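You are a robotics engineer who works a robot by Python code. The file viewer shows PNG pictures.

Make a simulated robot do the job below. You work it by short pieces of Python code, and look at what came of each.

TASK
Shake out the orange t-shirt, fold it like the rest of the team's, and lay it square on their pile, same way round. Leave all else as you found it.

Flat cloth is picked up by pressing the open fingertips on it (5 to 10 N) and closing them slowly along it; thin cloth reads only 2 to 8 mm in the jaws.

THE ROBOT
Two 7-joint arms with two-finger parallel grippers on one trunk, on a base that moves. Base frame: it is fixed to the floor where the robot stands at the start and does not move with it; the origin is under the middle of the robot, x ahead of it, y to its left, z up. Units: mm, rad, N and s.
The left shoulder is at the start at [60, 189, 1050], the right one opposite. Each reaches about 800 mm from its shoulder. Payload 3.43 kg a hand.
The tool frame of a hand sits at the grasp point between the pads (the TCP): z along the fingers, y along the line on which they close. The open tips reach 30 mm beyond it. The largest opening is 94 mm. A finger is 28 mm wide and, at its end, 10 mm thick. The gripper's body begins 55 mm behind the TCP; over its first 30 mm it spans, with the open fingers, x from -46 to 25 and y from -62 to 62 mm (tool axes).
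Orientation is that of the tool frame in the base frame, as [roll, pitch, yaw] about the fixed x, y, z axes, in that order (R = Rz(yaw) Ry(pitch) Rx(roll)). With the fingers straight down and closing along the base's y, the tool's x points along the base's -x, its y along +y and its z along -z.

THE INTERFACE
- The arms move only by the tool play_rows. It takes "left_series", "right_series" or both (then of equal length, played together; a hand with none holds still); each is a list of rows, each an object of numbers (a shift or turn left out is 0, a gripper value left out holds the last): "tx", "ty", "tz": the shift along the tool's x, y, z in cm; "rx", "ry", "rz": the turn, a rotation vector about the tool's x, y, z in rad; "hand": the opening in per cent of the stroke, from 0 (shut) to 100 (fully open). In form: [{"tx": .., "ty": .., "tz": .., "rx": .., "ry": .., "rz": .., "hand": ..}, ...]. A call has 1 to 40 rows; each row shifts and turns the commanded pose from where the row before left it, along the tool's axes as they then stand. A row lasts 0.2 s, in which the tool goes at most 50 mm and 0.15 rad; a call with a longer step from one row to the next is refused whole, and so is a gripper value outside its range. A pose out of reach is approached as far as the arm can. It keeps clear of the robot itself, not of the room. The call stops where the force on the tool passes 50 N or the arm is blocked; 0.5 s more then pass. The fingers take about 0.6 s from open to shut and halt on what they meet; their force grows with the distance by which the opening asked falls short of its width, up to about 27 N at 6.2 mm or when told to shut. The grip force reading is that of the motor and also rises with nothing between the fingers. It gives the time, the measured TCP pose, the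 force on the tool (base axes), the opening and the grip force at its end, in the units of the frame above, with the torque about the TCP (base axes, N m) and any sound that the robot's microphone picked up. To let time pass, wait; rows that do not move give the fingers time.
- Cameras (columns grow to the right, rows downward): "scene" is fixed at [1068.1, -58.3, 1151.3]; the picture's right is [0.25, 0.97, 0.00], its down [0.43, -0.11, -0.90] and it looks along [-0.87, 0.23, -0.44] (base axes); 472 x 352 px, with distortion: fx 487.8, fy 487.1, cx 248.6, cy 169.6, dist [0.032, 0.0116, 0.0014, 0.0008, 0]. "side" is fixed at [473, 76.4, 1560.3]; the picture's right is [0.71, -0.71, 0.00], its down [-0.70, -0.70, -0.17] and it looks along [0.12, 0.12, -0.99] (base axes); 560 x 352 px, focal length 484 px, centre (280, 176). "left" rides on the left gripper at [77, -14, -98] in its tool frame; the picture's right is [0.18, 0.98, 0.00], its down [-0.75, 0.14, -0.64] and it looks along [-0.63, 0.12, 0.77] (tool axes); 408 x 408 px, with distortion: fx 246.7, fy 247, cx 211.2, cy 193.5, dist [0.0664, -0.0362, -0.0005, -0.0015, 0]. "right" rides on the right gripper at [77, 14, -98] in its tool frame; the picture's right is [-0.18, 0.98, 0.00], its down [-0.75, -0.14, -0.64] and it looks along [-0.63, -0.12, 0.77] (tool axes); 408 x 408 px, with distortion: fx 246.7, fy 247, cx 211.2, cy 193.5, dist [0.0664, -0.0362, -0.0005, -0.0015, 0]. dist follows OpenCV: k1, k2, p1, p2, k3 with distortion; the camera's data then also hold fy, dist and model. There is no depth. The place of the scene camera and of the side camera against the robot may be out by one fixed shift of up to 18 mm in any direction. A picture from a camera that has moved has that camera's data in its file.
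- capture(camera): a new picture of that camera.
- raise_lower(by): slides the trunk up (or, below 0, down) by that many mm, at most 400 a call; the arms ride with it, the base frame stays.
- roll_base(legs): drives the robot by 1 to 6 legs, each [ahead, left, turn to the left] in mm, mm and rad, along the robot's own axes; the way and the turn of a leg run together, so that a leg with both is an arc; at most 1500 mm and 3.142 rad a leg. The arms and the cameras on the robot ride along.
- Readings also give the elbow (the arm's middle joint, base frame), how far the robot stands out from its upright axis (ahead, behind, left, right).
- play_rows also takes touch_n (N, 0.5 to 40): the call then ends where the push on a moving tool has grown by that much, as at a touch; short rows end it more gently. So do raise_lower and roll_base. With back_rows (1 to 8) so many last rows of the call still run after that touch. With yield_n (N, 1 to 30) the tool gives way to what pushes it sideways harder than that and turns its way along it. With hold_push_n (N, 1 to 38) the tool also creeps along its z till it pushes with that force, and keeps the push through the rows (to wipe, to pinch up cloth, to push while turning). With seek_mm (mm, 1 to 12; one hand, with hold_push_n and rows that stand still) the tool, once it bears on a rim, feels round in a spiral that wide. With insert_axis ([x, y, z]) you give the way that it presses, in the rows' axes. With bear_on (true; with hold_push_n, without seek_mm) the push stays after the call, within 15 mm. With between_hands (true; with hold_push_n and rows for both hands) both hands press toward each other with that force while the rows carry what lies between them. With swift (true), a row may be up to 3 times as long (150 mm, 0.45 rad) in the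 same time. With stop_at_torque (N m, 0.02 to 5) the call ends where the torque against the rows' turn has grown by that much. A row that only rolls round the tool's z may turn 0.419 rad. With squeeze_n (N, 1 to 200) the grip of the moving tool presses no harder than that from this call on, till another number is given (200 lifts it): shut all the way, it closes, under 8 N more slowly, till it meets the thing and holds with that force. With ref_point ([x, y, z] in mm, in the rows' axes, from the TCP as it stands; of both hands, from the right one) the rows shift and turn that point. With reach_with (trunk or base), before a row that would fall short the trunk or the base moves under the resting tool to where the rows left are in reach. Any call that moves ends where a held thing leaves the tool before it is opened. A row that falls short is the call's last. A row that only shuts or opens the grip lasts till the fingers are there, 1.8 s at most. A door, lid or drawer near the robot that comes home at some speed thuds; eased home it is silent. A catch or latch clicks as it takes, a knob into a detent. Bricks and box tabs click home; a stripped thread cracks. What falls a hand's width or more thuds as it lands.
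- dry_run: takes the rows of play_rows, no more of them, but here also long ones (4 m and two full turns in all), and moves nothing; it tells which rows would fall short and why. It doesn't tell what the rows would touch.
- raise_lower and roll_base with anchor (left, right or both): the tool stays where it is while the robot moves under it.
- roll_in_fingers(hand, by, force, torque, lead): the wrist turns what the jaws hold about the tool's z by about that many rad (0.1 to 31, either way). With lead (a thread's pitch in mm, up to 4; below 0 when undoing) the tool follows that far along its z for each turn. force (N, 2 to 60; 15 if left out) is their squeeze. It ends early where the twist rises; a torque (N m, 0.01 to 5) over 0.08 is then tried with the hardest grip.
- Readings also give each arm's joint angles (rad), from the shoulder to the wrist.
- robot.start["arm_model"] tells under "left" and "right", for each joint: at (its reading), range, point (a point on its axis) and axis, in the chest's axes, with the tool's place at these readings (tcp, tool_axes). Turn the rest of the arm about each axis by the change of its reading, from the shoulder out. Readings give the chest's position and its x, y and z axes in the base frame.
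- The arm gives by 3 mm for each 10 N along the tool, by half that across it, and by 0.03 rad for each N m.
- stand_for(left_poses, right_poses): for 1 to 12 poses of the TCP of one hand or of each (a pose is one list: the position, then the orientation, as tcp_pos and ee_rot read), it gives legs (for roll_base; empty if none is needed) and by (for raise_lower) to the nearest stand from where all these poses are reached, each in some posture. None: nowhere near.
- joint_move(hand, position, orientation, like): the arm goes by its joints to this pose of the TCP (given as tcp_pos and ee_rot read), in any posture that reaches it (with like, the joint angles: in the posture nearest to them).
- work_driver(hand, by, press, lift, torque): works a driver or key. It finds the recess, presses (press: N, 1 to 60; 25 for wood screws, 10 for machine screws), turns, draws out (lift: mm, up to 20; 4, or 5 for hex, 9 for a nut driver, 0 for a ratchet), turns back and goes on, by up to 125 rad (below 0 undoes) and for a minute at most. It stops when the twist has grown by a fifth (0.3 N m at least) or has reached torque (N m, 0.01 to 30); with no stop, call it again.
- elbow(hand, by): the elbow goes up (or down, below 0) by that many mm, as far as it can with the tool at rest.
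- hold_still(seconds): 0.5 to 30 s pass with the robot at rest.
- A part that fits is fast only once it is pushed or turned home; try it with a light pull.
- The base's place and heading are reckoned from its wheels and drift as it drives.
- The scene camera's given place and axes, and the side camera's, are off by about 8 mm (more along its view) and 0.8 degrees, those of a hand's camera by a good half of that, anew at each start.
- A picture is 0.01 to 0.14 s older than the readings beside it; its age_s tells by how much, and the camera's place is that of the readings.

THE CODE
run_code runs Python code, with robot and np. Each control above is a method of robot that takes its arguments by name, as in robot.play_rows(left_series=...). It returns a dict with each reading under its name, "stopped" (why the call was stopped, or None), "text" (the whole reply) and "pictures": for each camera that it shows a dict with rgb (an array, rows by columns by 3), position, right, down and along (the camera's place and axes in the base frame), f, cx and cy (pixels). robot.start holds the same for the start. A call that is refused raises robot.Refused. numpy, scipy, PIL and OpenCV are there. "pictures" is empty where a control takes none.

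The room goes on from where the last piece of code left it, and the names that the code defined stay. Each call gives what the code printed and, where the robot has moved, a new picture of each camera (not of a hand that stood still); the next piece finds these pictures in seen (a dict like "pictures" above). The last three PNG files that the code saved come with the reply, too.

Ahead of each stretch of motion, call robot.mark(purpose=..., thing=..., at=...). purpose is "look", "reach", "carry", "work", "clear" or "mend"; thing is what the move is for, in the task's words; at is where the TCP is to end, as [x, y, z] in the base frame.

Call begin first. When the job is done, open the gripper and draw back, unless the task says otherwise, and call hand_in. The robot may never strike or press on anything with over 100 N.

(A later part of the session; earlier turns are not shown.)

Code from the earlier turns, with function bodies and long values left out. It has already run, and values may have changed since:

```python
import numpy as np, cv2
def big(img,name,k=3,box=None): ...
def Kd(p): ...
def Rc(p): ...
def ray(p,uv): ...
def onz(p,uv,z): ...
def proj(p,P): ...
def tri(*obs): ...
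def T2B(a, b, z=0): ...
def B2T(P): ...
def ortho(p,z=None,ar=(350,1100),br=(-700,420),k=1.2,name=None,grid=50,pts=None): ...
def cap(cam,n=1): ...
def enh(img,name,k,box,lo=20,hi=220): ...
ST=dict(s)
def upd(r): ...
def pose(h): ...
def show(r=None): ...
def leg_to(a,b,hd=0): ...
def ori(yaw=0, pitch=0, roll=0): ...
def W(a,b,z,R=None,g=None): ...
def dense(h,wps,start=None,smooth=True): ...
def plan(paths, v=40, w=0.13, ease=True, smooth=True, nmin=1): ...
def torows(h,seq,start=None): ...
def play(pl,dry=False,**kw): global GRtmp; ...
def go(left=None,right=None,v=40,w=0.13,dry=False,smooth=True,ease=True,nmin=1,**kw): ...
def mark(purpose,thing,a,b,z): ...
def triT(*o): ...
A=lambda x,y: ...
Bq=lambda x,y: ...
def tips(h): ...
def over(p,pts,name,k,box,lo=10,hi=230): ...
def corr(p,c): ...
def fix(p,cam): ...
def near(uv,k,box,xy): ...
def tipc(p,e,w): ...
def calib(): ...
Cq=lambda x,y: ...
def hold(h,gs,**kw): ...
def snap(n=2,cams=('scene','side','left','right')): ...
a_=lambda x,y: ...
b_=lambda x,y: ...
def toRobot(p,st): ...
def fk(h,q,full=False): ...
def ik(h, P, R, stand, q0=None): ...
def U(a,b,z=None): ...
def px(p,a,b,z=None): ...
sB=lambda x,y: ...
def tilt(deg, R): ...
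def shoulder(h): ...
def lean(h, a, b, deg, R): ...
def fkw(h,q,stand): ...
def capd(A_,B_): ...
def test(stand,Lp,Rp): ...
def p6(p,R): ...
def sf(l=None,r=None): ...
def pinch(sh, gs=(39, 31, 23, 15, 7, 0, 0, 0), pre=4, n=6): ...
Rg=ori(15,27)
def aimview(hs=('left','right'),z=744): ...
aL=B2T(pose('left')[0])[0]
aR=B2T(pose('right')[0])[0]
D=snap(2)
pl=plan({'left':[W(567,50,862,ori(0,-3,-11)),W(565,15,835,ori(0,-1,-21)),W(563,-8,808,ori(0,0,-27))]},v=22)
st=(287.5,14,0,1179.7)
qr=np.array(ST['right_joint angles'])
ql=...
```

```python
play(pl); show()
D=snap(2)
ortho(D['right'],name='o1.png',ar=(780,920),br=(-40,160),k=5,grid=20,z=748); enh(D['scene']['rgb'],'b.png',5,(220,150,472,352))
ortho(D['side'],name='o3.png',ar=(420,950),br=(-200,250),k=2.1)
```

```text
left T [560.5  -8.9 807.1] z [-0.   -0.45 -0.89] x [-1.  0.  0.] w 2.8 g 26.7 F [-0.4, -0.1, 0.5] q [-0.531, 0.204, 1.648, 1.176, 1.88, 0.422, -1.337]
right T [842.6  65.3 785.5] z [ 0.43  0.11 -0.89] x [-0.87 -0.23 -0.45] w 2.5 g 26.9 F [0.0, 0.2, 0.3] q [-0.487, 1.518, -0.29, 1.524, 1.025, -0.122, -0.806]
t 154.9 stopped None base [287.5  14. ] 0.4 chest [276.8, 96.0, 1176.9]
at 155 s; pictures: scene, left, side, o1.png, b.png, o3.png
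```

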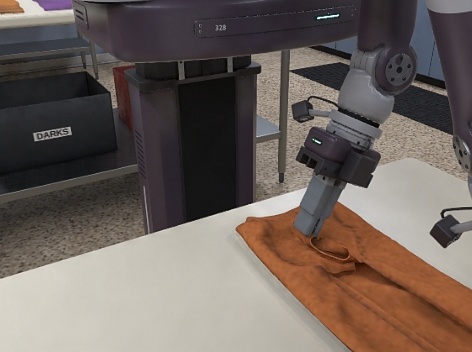

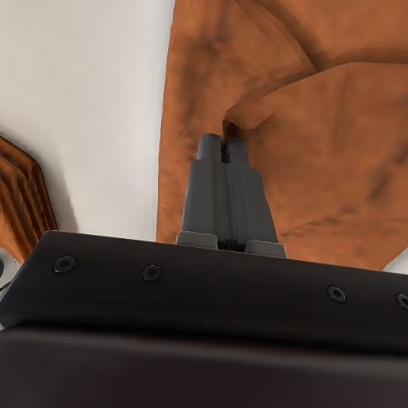

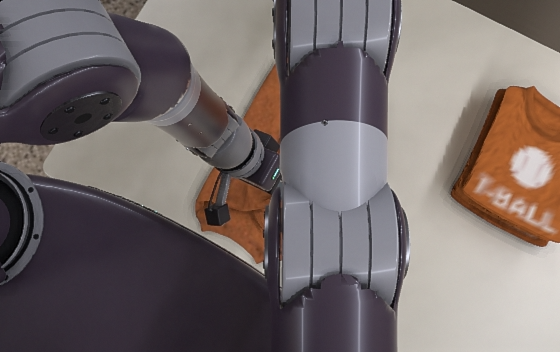

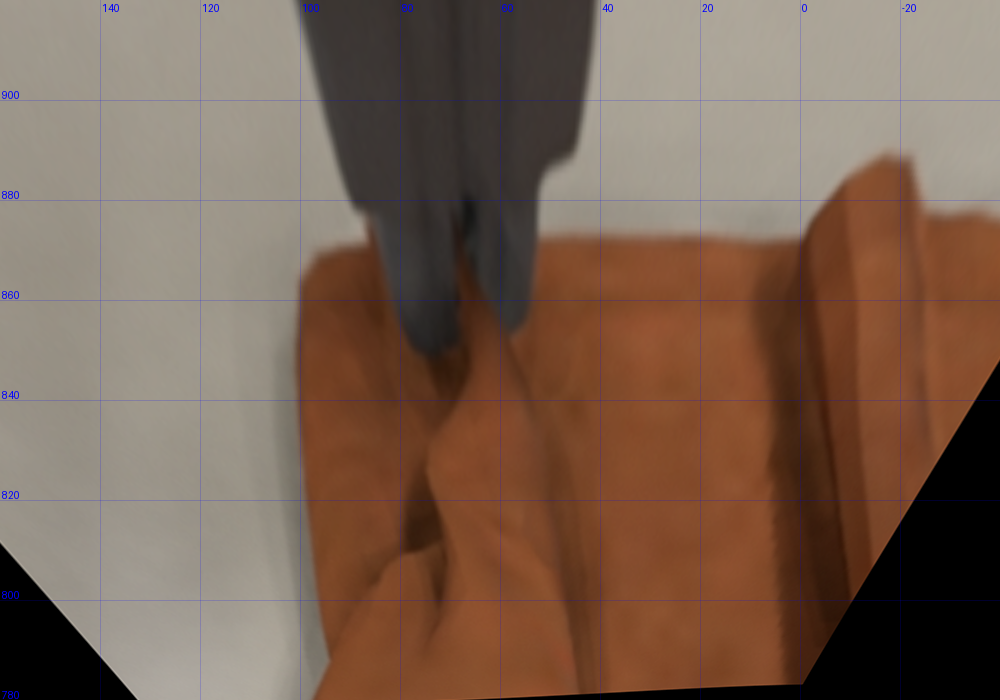

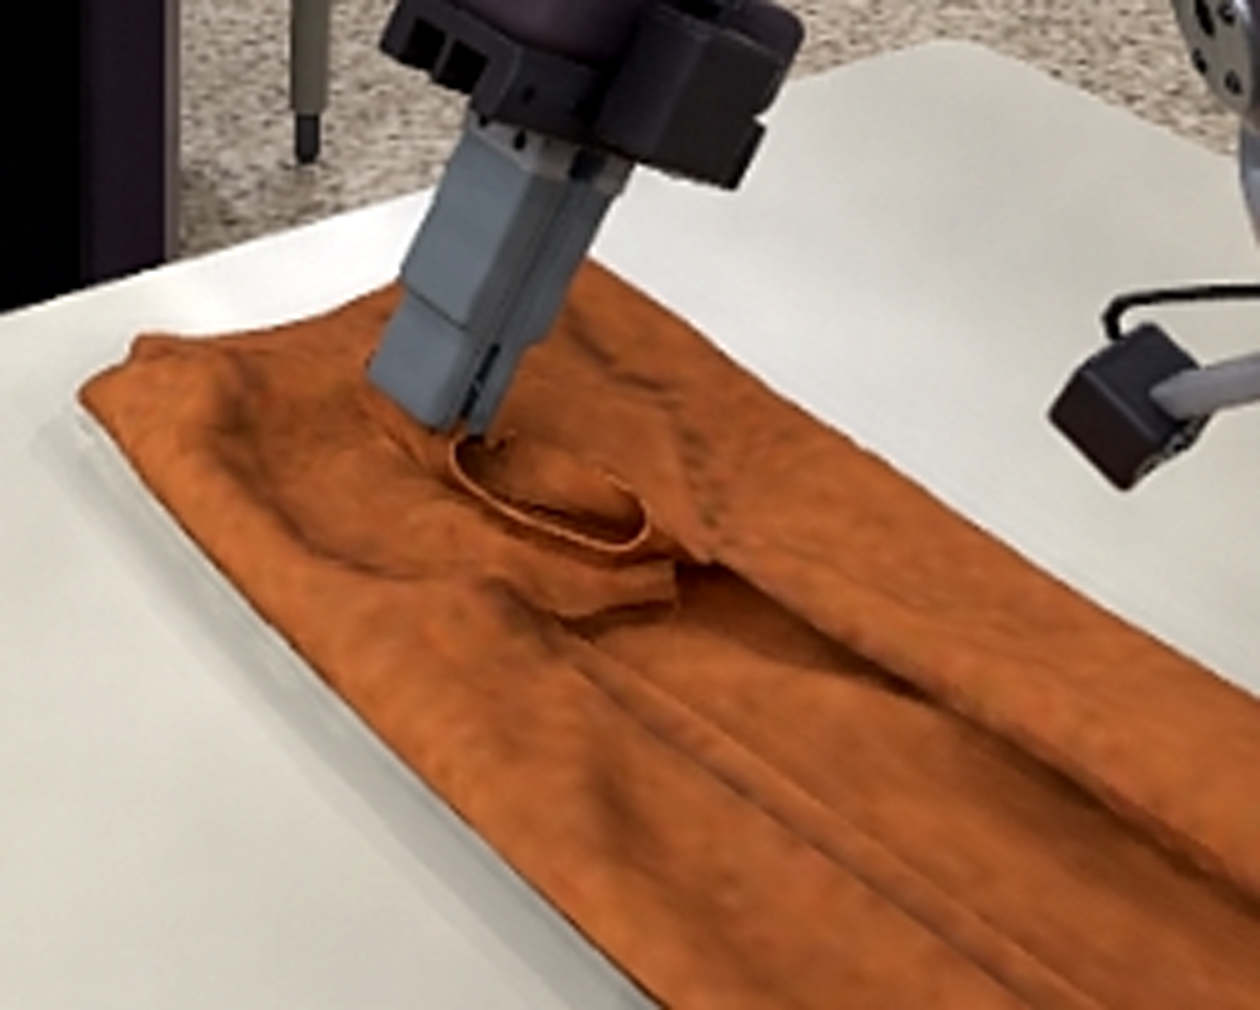

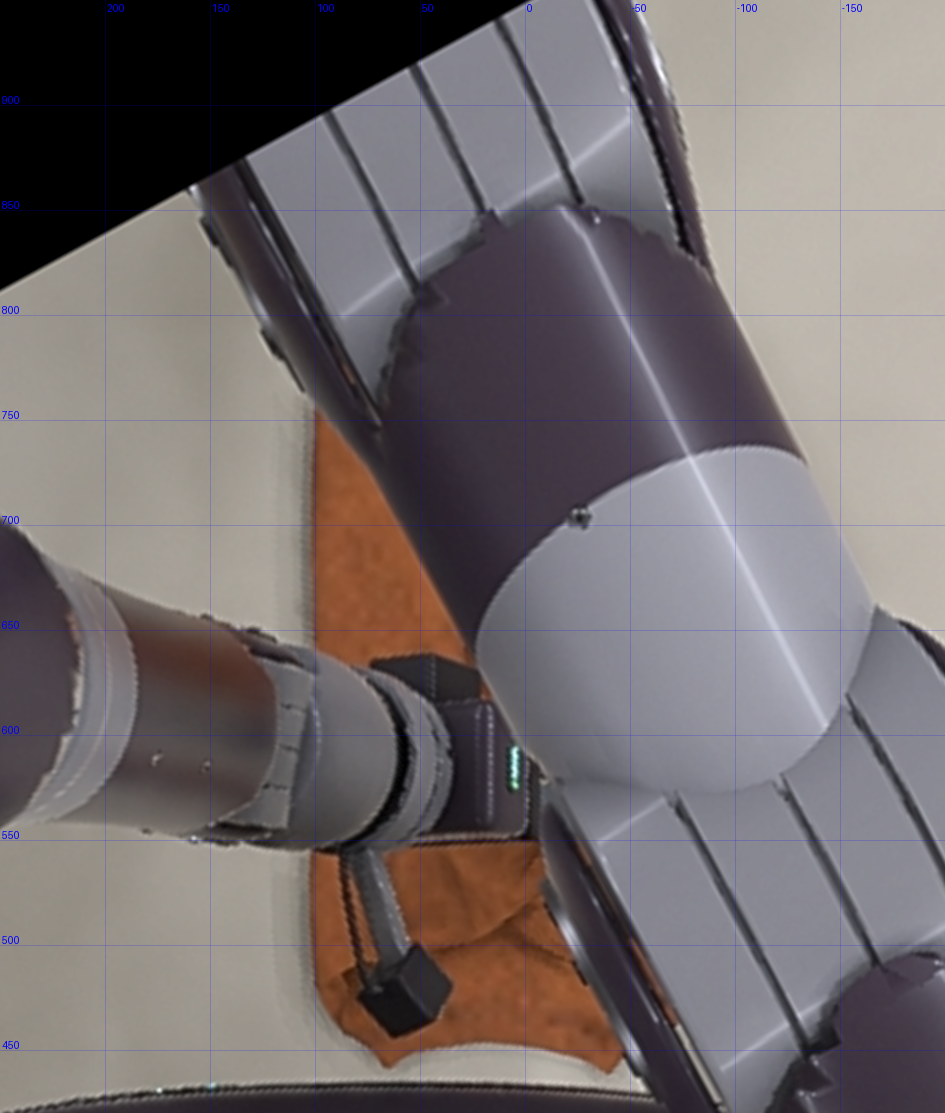

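```python
mark('clear','t-shirt side flaps',800,-130,880)
def ori2(h,t=15,f=0):  # jaws along a, camera outboard, fingers leaning inward by t, forward by f
    return tilt(f,ori(-90 if h=='left' else 90,t))
P={'right':[W(842,62,790,Rg,28),W(838,38,818,Rg,36),W(825,-30,862,ori(40,18),47),W(810,-100,885,ori(70,15),47),W(805,-125,885,ori2('right'),47)],
   'left':[W(561,-9,807,ori(0,0,-27)),W(561,-9,807,ori(0,0,-27)),W(561,-12,805,ori(0,0,-22)),W(561,-19,799,ori(0,0,-10)),W(561,-23,795,ori(0,0,-3))]}
pl=plan(P,v=36)
pl={h:[(pose(h)[0],pose(h)[1],(15 if h=='right' else None)),(pose(h)[0],pose(h)[1],(24 if h=='right' else None))]+[(p,R,(max(g,26) if h=='right' else None)) for p,R,g in seq] for h,seq in pl.items()}
r=play(pl,dry=True)
if 'every row' in r['text']:
    play(pl); show()
    pl=plan({'left':[W(562,-27,801,ori(0,0,-3),30),W(570,-38,835,ori(),40),W(690,60,885,ori(-40,8),47),W(790,170,890,ori2('left'),47)]},v=38)
    pl={h:[(pose(h)[0],pose(h)[1],15),(pose(h)[0],pose(h)[1],24)]+[(p,R,max(g,26)) for p,R,g in seq] for h,seq in pl.items()}
    r=play(pl,dry=True)
    if 'every row' in r['text']: play(pl); show()
    D=snap(2)
    ortho(D['side'],name='o3.png',ar=(420,950),br=(-200,250),k=2.3,z=752); enh(D['scene']['rgb'],'b.png',5,(220,150,472,352))
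```

```text
15 rows: every row is in reach
left T [560.1 -21.2 794.6] z [ 0.   -0.06 -1.  ] x [-1. -0. -0.] w 2.8 g 26.8 F [-0.4, 0.4, 0.0] q [-0.806, 0.642, 0.932, 1.532, 1.873, 0.037, -1.068]
right T [ 808.1 -126.9  885. ] z [-0.    0.26 -0.97] x [ 0.   -0.97 -0.26] w 43.4 g 0.0 F [0.0, -0.3, -0.2] q [0.017, 1.182, -0.264, 1.733, -2.625, -0.553, 1.105]
t 165.7 stopped None base [287.5  14. ] 0.4 chest [278.7, 95.9, 1177.4]
17 rows: every row is in reach
left T [790.4 167.3 889.6] z [-0.   -0.25 -0.97] x [-0.    0.97 -0.25] w 43.6 g 0.0 F [0.7, 0.0, -0.1] q [0.028, 1.124, -0.223, 1.796, 0.545, 0.515, -2.093]
right T [ 808.2 -126.4  885. ] z [-0.    0.26 -0.97] x [ 0.   -0.97 -0.26] w 43.4 g 0.0 F [-0.5, 0.9, -0.2] q [0.017, 1.18, -0.264, 1.737, -2.621, -0.552, 1.101]
t 175.5 stopped None base [287.5  14. ] 0.4 chest [279.3, 96.9, 1178.3]
at 176 s; pictures: scene, right, left, side, o3.png, b.png
```

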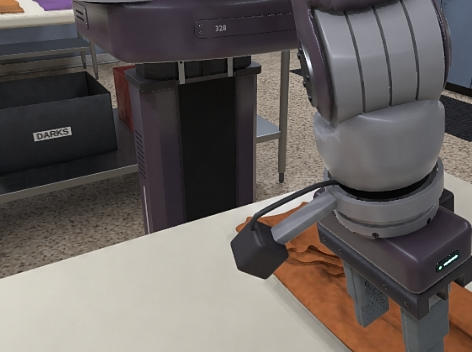

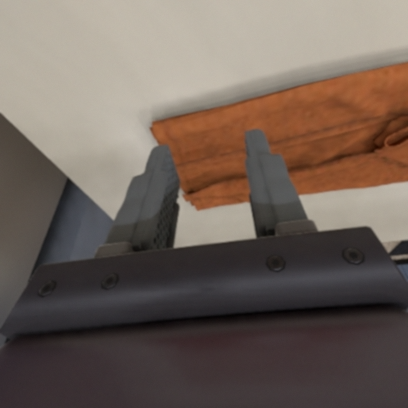

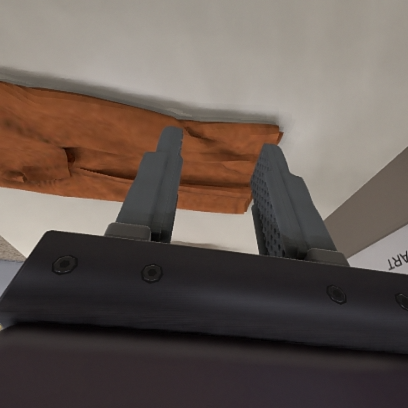

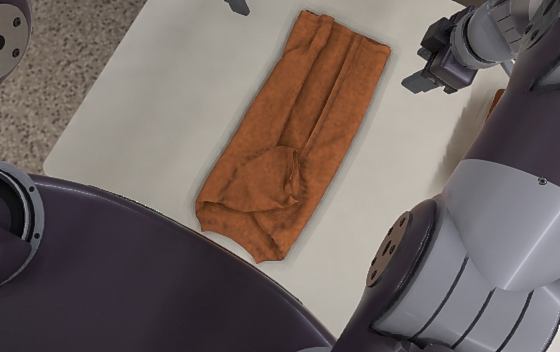

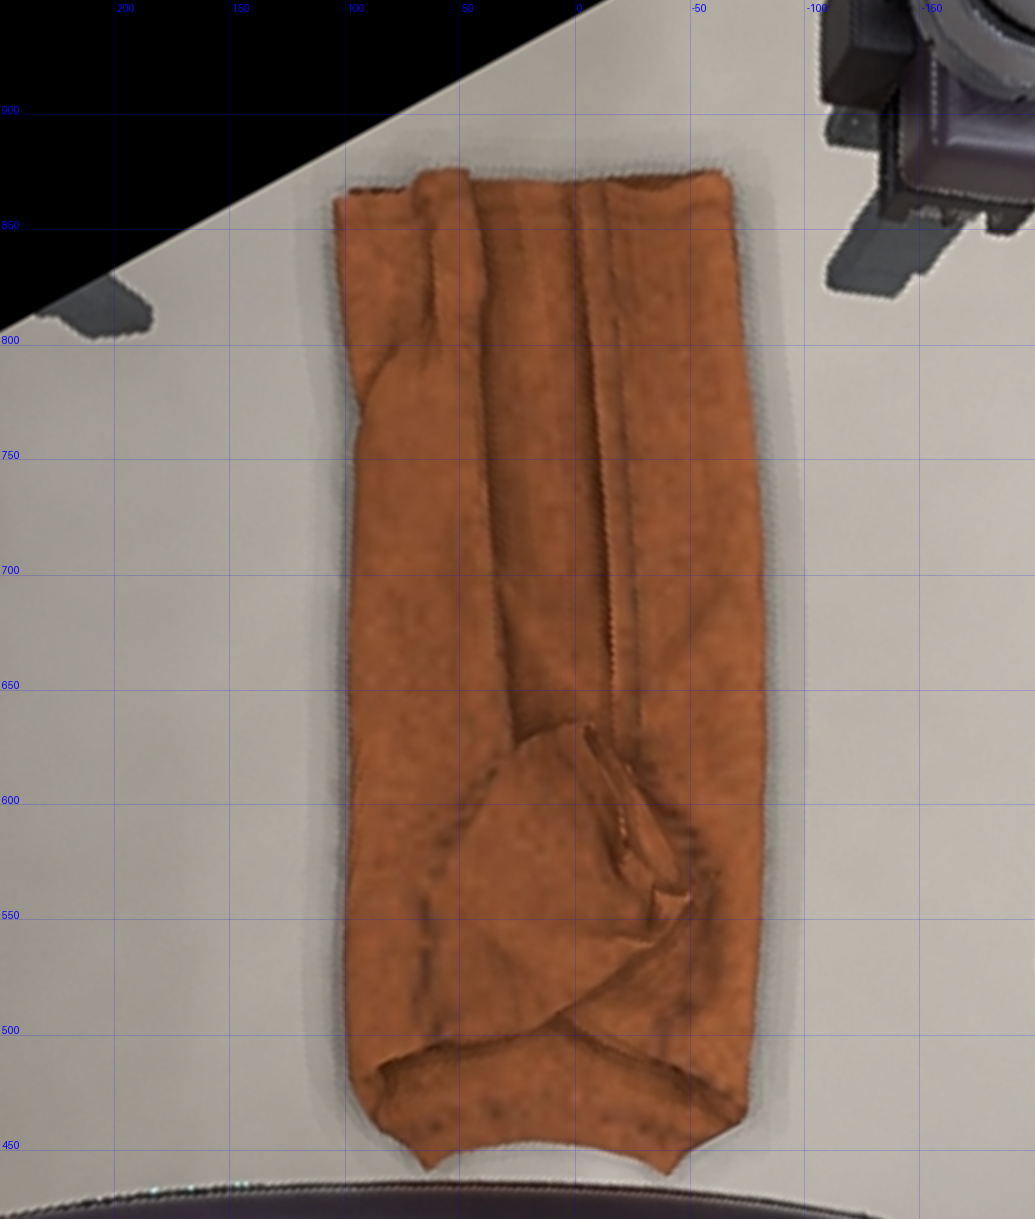

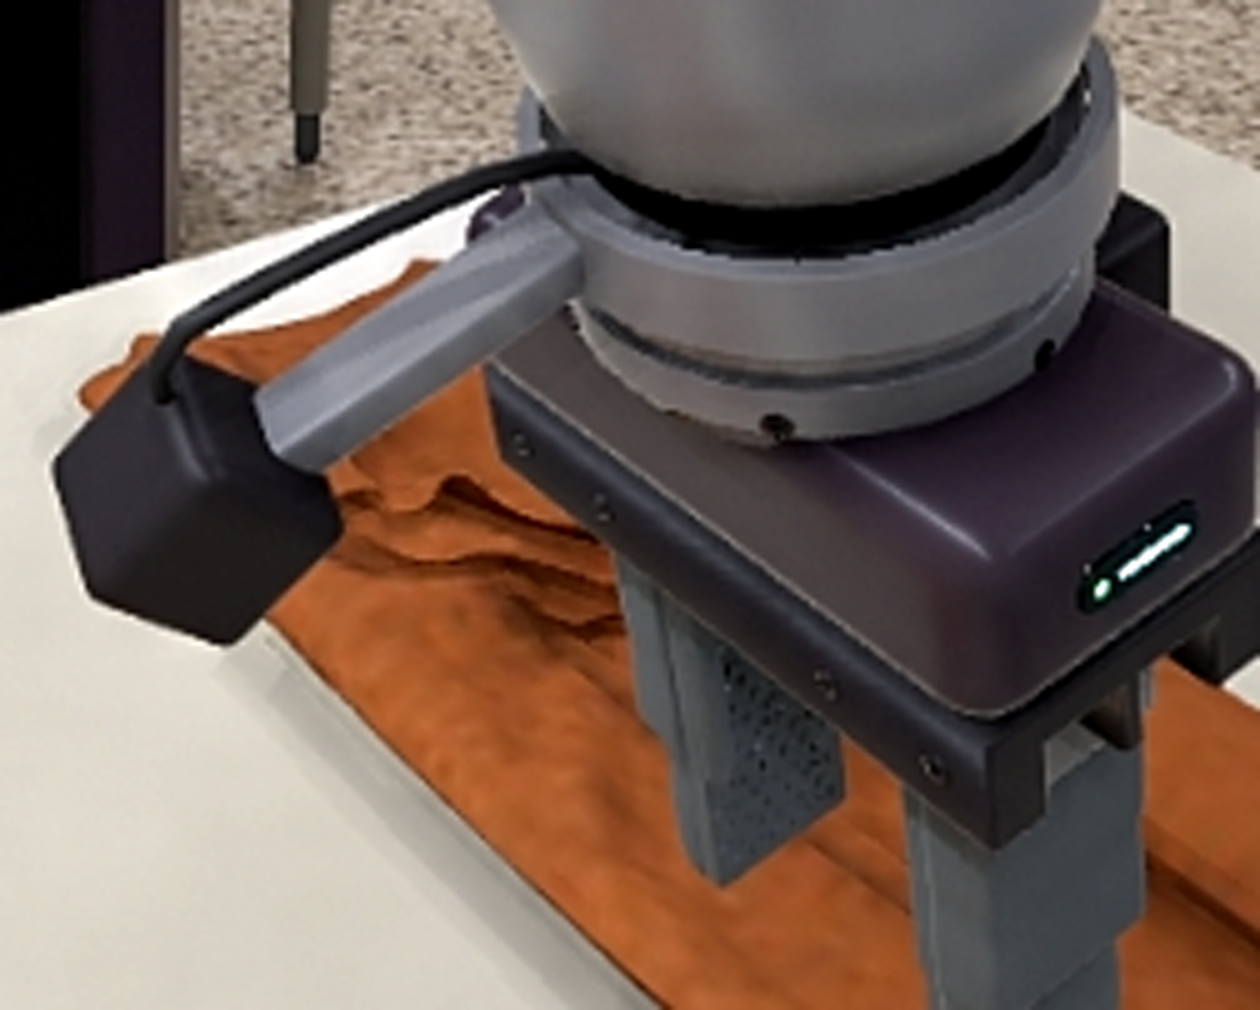

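```python
mark('reach','hem of the t-shirt',860,14,775)
RLh=tilt(-3,ori(-90,0)); RRh=ori2('right',20,-3)
pl=plan({'left':[W(848,100,835,tilt(-2,ori(-90,4)),47),W(859,86,796,RLh,47)],'right':[W(855,-72,835,RRh,47),W(866,-59,797,RRh,47)]},v=32)
r=play(pl,dry=True)
st=(287.5,14,0,1178); e1,ql=ik('left',T2B(859,86,775),RLh,st,ST['left_joint angles']); e2,qr=ik('right',T2B(866,-59,777),RRh,st,ST['right_joint angles'])
print(e1,e2,capd(fkw('left',ql,st),fkw('right',qr,st)),ql.round(2),qr.round(2))
if 'every row' in r['text']:
    play(pl); show(); D=snap(2,('left','right')); aimview()
```

```text
7 rows: every row is in reach
0.0019405096422167923 0.001783300464866284 (22, (6, 6)) [-0.22  1.71 -0.28  0.92  0.02  0.84 -1.36] [-0.09  1.73 -0.29  0.93 -2.67 -0.85  1.33]
right ends 4.0 mm from aim
left T [858.6  86.1 796.9] z [-0.05 -0.01 -1.  ] x [-0.    1.   -0.01] w 43.6 g 0.1 F [0.5, -0.2, -0.6] q [-0.227, 1.588, -0.271, 1.089, 0.024, 0.782, -1.363]
right T [863.3 -61.4 795.3] z [-0.04  0.34 -0.94] x [-0.02 -0.94 -0.34] w 43.4 g 0.1 F [-0.8, 0.0, 1.3] q [-0.077, 1.599, -0.278, 1.138, -2.627, -0.764, 1.276]
t 177.9 stopped None base [287.5  14. ] 0.4 chest [279.7, 96.8, 1178.3]
at 178 s; pictures: scene, right, left, side, left.png, right.png
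```

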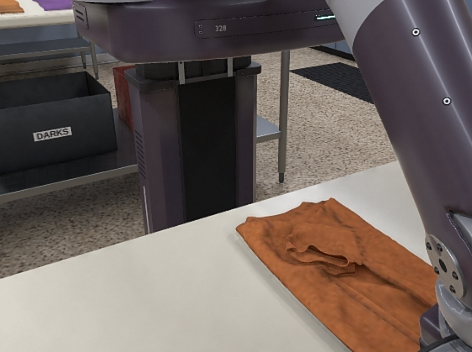

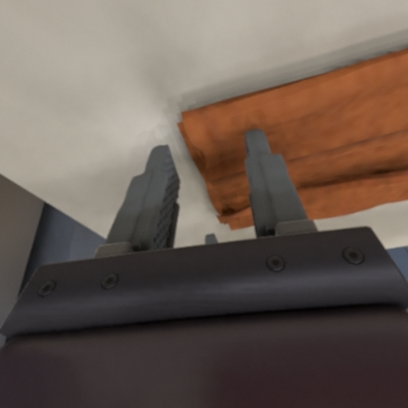

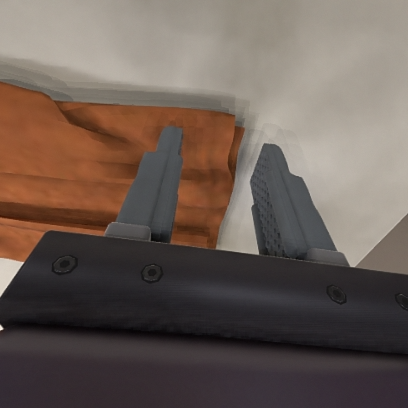

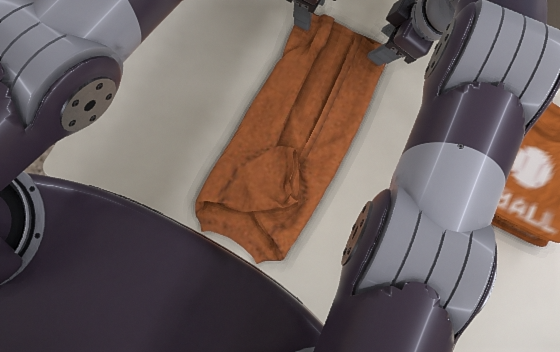

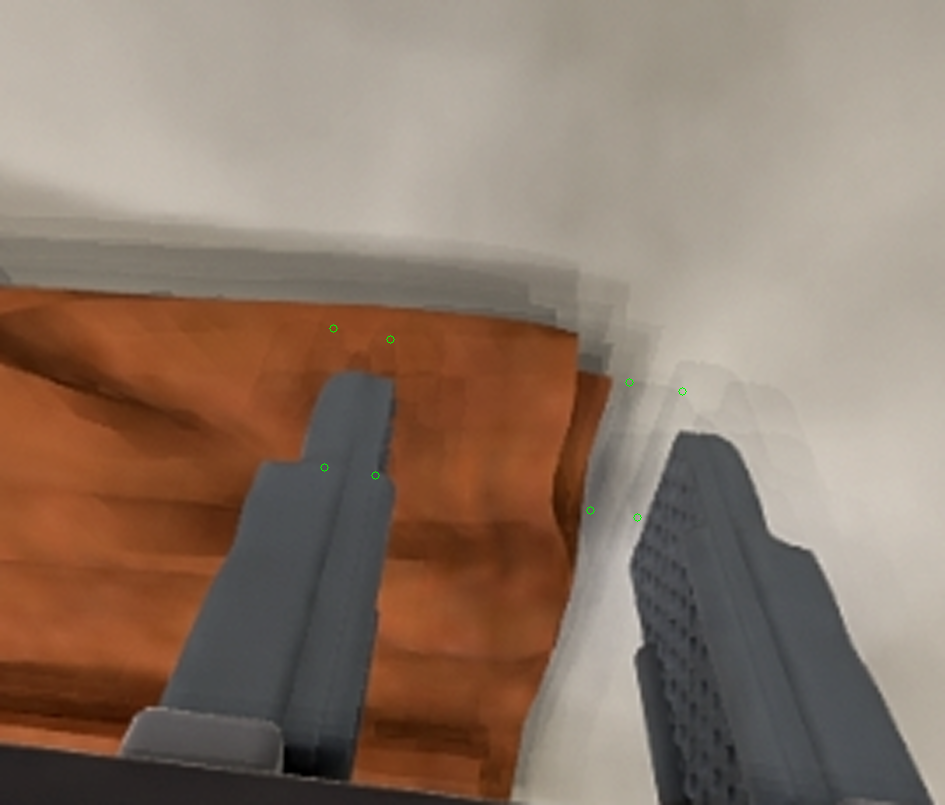

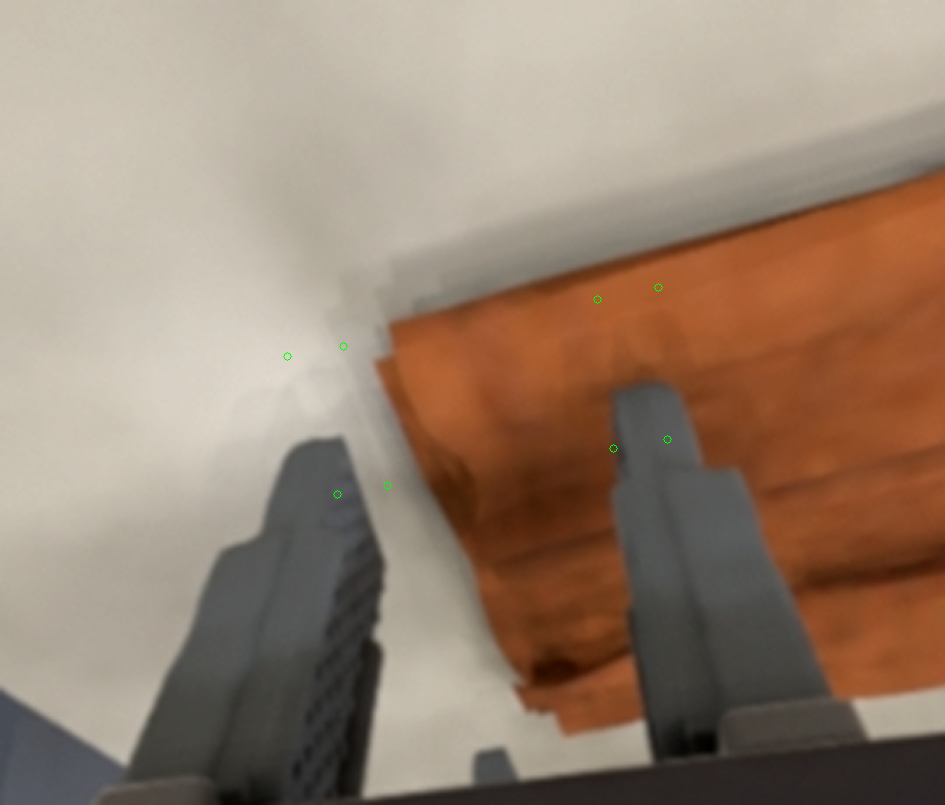

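```python
go(left=[W(864,87,780,RLh)],right=[W(868,-57,782,RRh)],v=12)
r=pinch({'left':-16,'right':16},n=7); show()
D=snap(1,('left','right'))
enh(D['left']['rgb'],'a.png',4,(110,40,340,240)); enh(D['right']['rgb'],'b.png',4,(100,40,330,240))
```

```text
left T [851.7  88.5 774. ] z [-0.05  0.   -1.  ] x [0.01 1.   0.  ] w 4.0 g 27.0 F [1.4, -0.1, 7.8] q [-0.232, 1.628, -0.246, 1.058, 0.012, 0.749, -1.36]
right T [852.2 -52.3 777.4] z [-0.05  0.35 -0.94] x [-0.01 -0.94 -0.35] w 7.4 g 9.9 F [0.2, 0.5, 6.2] q [-0.094, 1.623, -0.251, 1.131, -2.594, -0.728, 1.246]
t 181.6 stopped None base [287.6  14. ] 0.4 chest [279.3, 96.2, 1177.3]
at 182 s; pictures: scene, right, left, side, a.png, b.png
```

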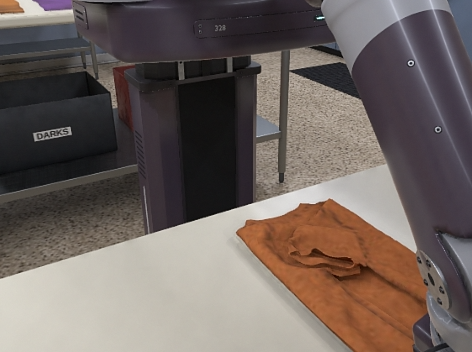

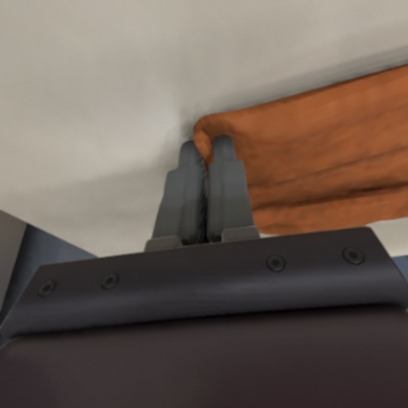

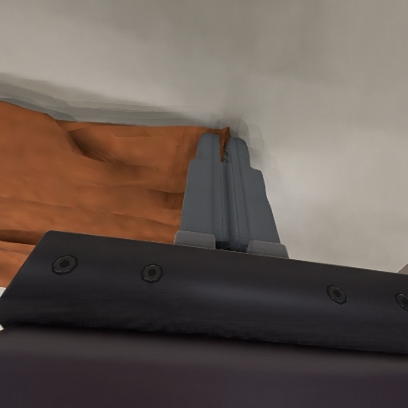

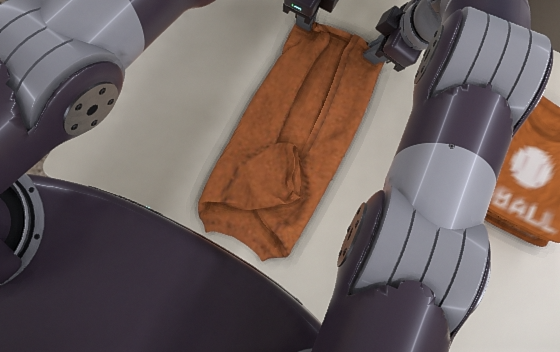

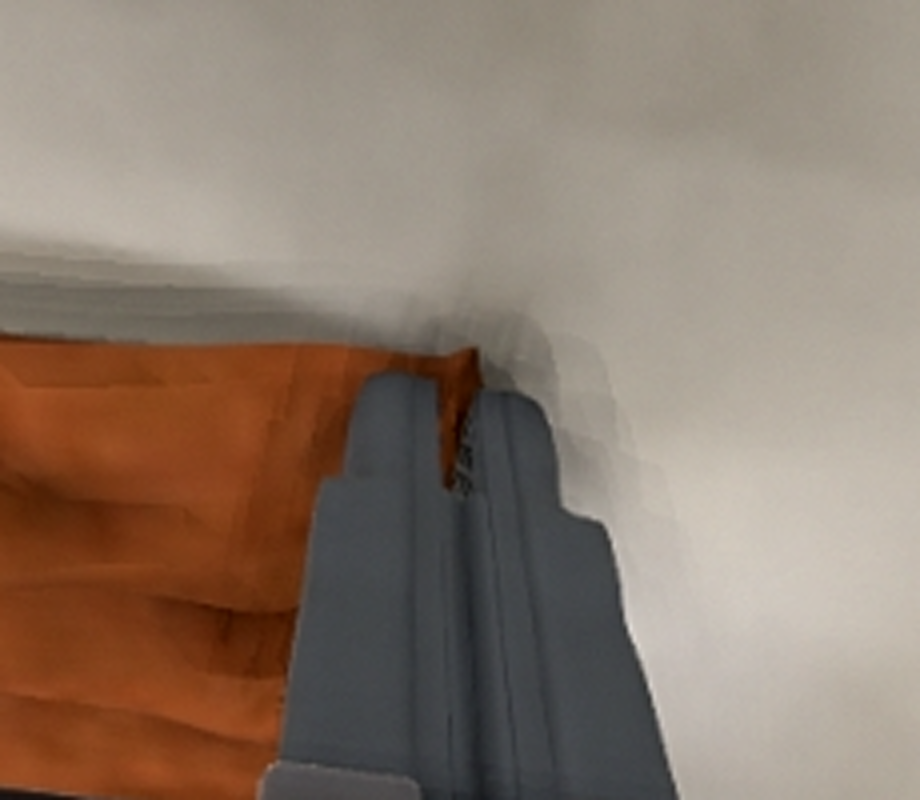

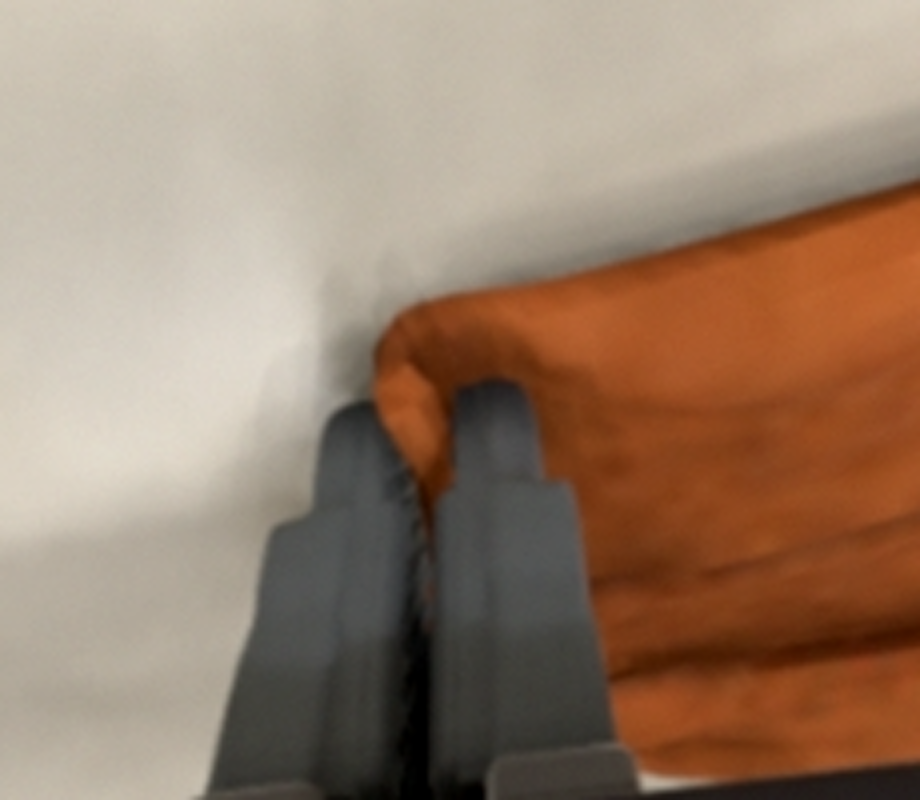

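```python
mark('work','hem of the t-shirt (fold in half)',484,13,800)
RL0=ori(-90,0)
pl=plan({'left':[W(840,88,805,lean('left',840,88,-2,RL0)),W(795,88,832,RL0),W(725,87,840,RL0)],
         'right':[W(840,-53,807,ori2('right',20,-2)),W(795,-54,834,ori2('right',20,0)),W(725,-55,842,ori2('right',20,0))]},v=28)
r=play(pl,dry=True)
if 'every row' in r['text']:
    play(pl); show()
    r=upd(robot.raise_lower(by=105)); show()
    D=snap(1)
    way=[(650,940,3),(570,897,8),(515,845,13),(484,802,15)]
    pl=plan({'left':[W(a,85,z,lean('left',a,85,t,RL0)) for a,z,t in way],'right':[W(a,-58,z+1,ori2('right',20-t*0.3,t*0.7)) for a,z,t in way]},v=28)
    r=play(pl,dry=True)
```

```text
8 rows: every row is in reach
left ends 4.6 mm from aim
left T [722.6  86.3 836.2] z [-0.01  0.   -1.  ] x [-0.  1.  0.] w 3.6 g 27.3 F [0.0, 0.3, -0.2] q [-0.314, 1.093, -0.044, 1.874, 0.002, 0.222, -1.262]
right T [725.8 -54.4 838.7] z [-0.01  0.34 -0.94] x [-0.   -0.94 -0.34] w 5.9 g 4.9 F [-0.5, 1.1, 0.5] q [-0.126, 1.091, -0.007, 1.901, -1.871, -0.363, 0.463]
t 183.6 stopped None base [287.6  14. ] 0.4 chest [279.6, 96.1, 1177.3]
left T [721.2  86.9 940.9] z [-0.01  0.   -1.  ] x [-0.01  1.    0.  ] w 3.6 g 27.0 F [0.4, 0.0, -0.6] q [-0.314, 1.1, -0.058, 1.881, 0.003, 0.222, -1.262]
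right T [726.6 -55.8 942.7] z [-0.01  0.34 -0.94] x [-0.   -0.94 -0.34] w 5.9 g 4.3 F [-0.3, 0.0, 0.5] q [-0.124, 1.119, -0.063, 1.93, -1.869, -0.363, 0.457]
t 185.5 stopped None base [287.6  14. ] 0.4 chest [279.8, 96.7, 1281.5]
13 rows: left hand would fall short: row 12, 13 (row 12: the arm would meet the robot's body; short by 7.0 mm and 0.0 rad; another posture of the arm reaches the last pose; with reach_with the robot looks for a place from which the rows are in reach)
right hand would fall short: row 12 (row 12: the arm would meet the other arm; short by 21.0 mm and 0.017 rad; another posture of the arm reaches the last pose; with reach_with the robot looks for a place from which the rows are in reach)
at 186 s; pictures: scene, right, left, side
```

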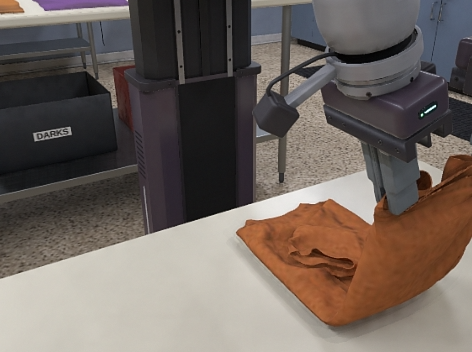

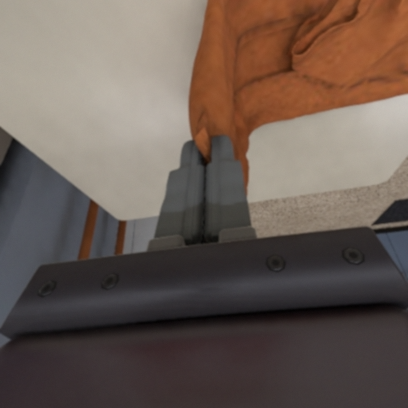

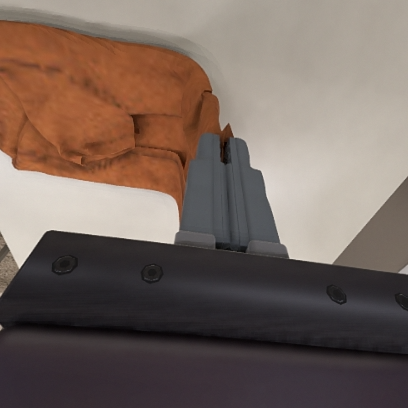

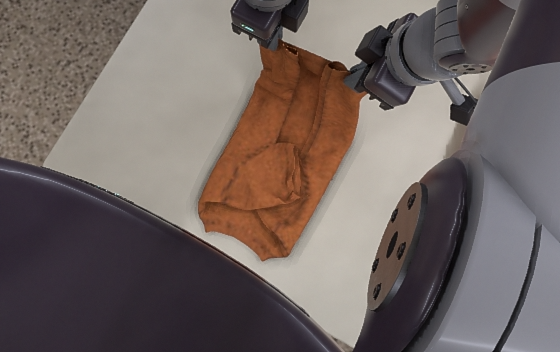

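```python
r=upd(robot.roll_base(legs=[[-130,0,0]])); show()
D=snap(1)
way=[(555,885,5),(512,842,11),(484,802,14)]
pl=plan({'left':[W(a,85,z,lean('left',a,85,t,RL0)) for a,z,t in way],'right':[W(a,-58,z+1,ori2('right',20,t*0.6)) for a,z,t in way]},v=26)
r=play(pl,dry=True)
pts=np.vstack([tips('left'),tips('right')])
over(D['scene'],pts,'a.png',5,(220,60,472,330)); ortho(D['side'],name='o3.png',ar=(420,800),br=(-200,250),k=2.3,z=752)
```

```text
left T [594.4  85.7 942.6] z [-0.  0. -1.] x [-0.  1.  0.] w 3.6 g 27.3 F [-0.3, -0.1, 0.4] q [-0.318, 1.098, -0.056, 1.883, -0.016, 0.216, -1.241]
right T [597.9 -55.7 944.8] z [-0.    0.34 -0.94] x [-0.   -0.94 -0.34] w 5.9 g 4.4 F [-0.5, 0.8, 0.3] q [-0.127, 1.117, -0.063, 1.934, -1.871, -0.36, 0.461]
t 187.3 stopped None base [162.8  11.4] 0.4 chest [156.1, 59.8, 1282.3]
9 rows: every row is in reach
at 188 s; pictures: scene, right, left, side, a.png, o3.png
```

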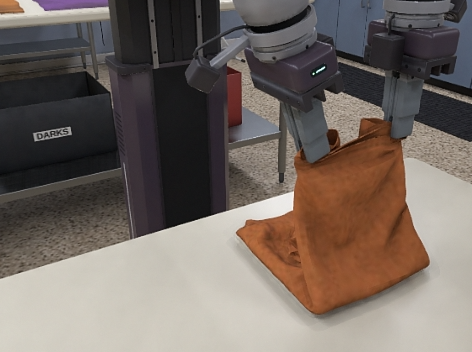

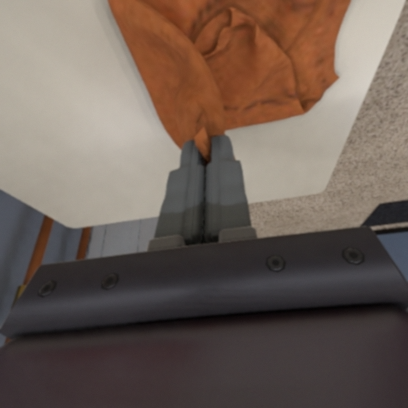

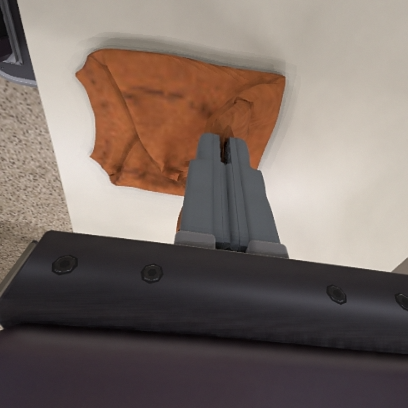

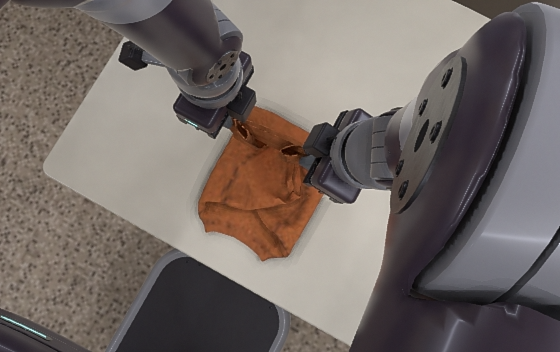

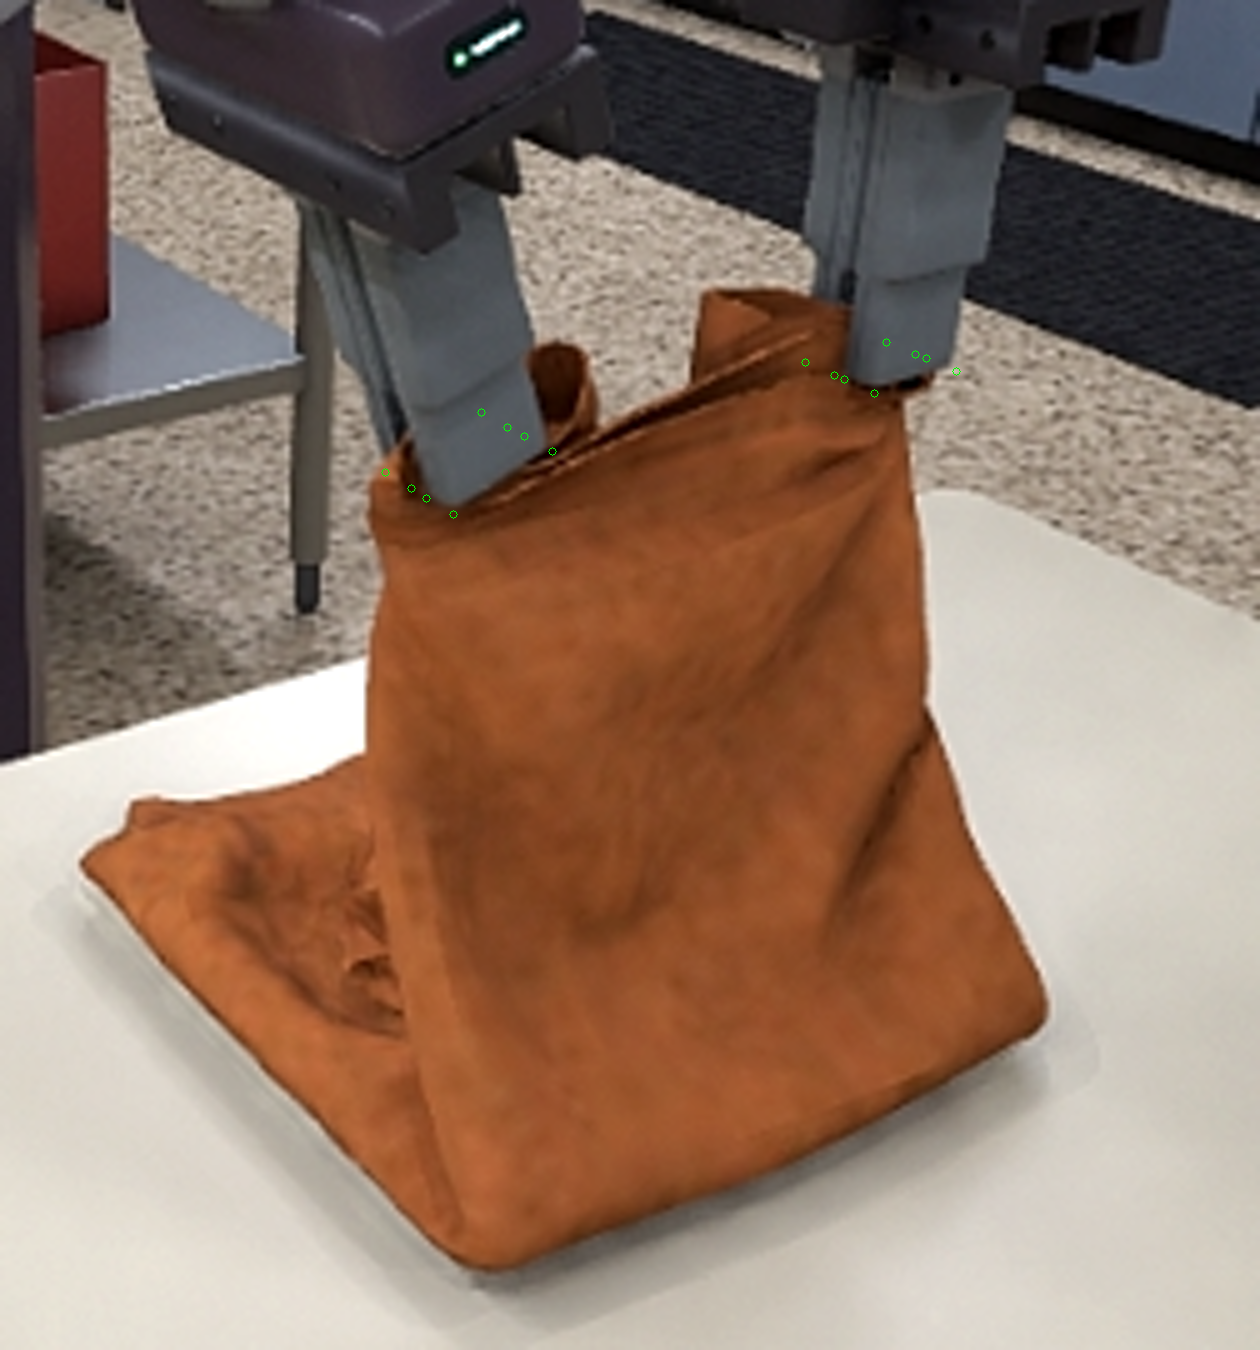

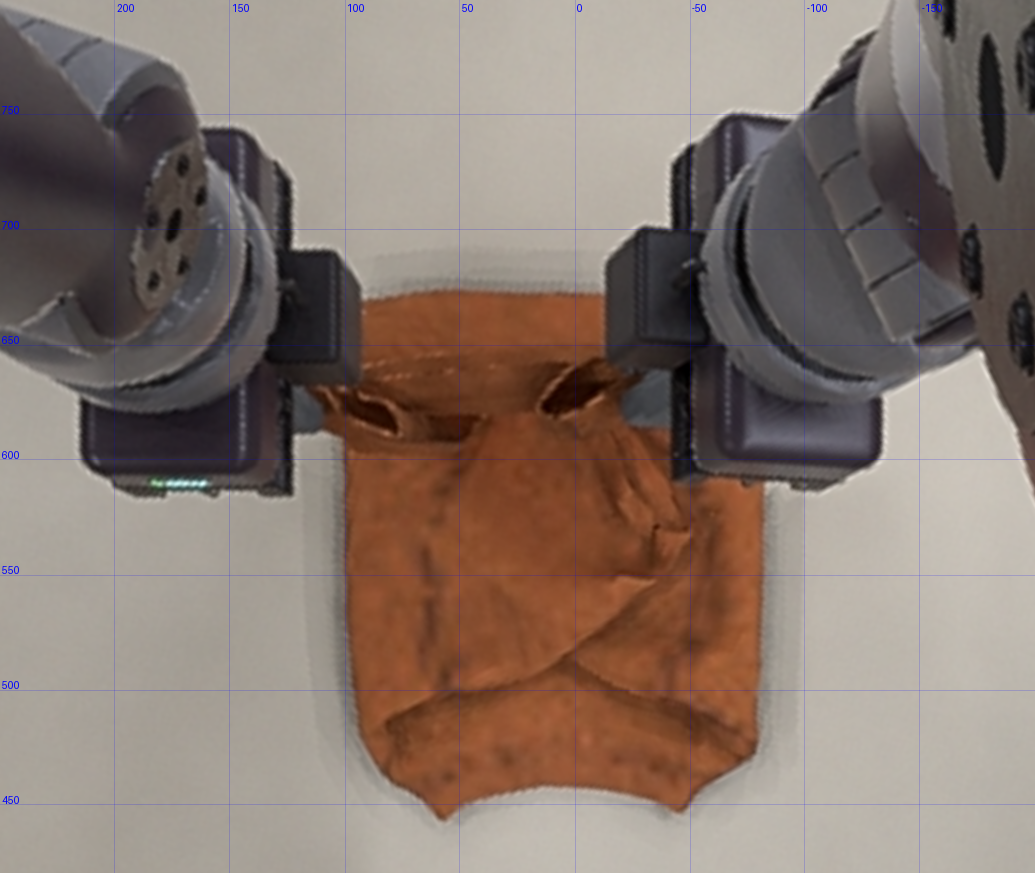

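```python
way=[(555,885,5),(510,842,11),(482,802,14)]
pl=plan({'left':[W(a,78,z,lean('left',a,78,t,RL0)) for a,z,t in way],'right':[W(a+2,-65,z+1,ori2('right',20,t*0.6)) for a,z,t in way]},v=26)
r=play(pl,dry=True)
if 'every row' in r['text']:
    play(pl); show()
    D=snap(2)
    enh(D['scene']['rgb'],'a.png',5,(200,120,450,340)); ortho(D['side'],name='o3.png',ar=(400,750),br=(-200,250),k=2.6,z=755)
```

```text
9 rows: every row is in reach
left T [482.2  79.6 802.6] z [ 0.22 -0.1  -0.97] x [ 0.01  0.99 -0.1 ] w 3.6 g 27.0 F [0.2, -0.8, 0.3] q [-0.459, 1.395, 0.25, 1.909, 0.01, -0.658, -1.126]
right T [481.5 -65.3 803. ] z [ 0.14  0.34 -0.93] x [ 0.05 -0.94 -0.34] w 5.9 g 4.7 F [1.0, -0.3, 0.1] q [-0.164, 1.243, 0.595, 1.67, -0.55, -0.648, -0.941]
t 190.0 stopped None base [163.   11.5] 0.4 chest [157.3, 60.0, 1282.7]
at 190 s; pictures: scene, right, left, side, a.png, o3.png
```

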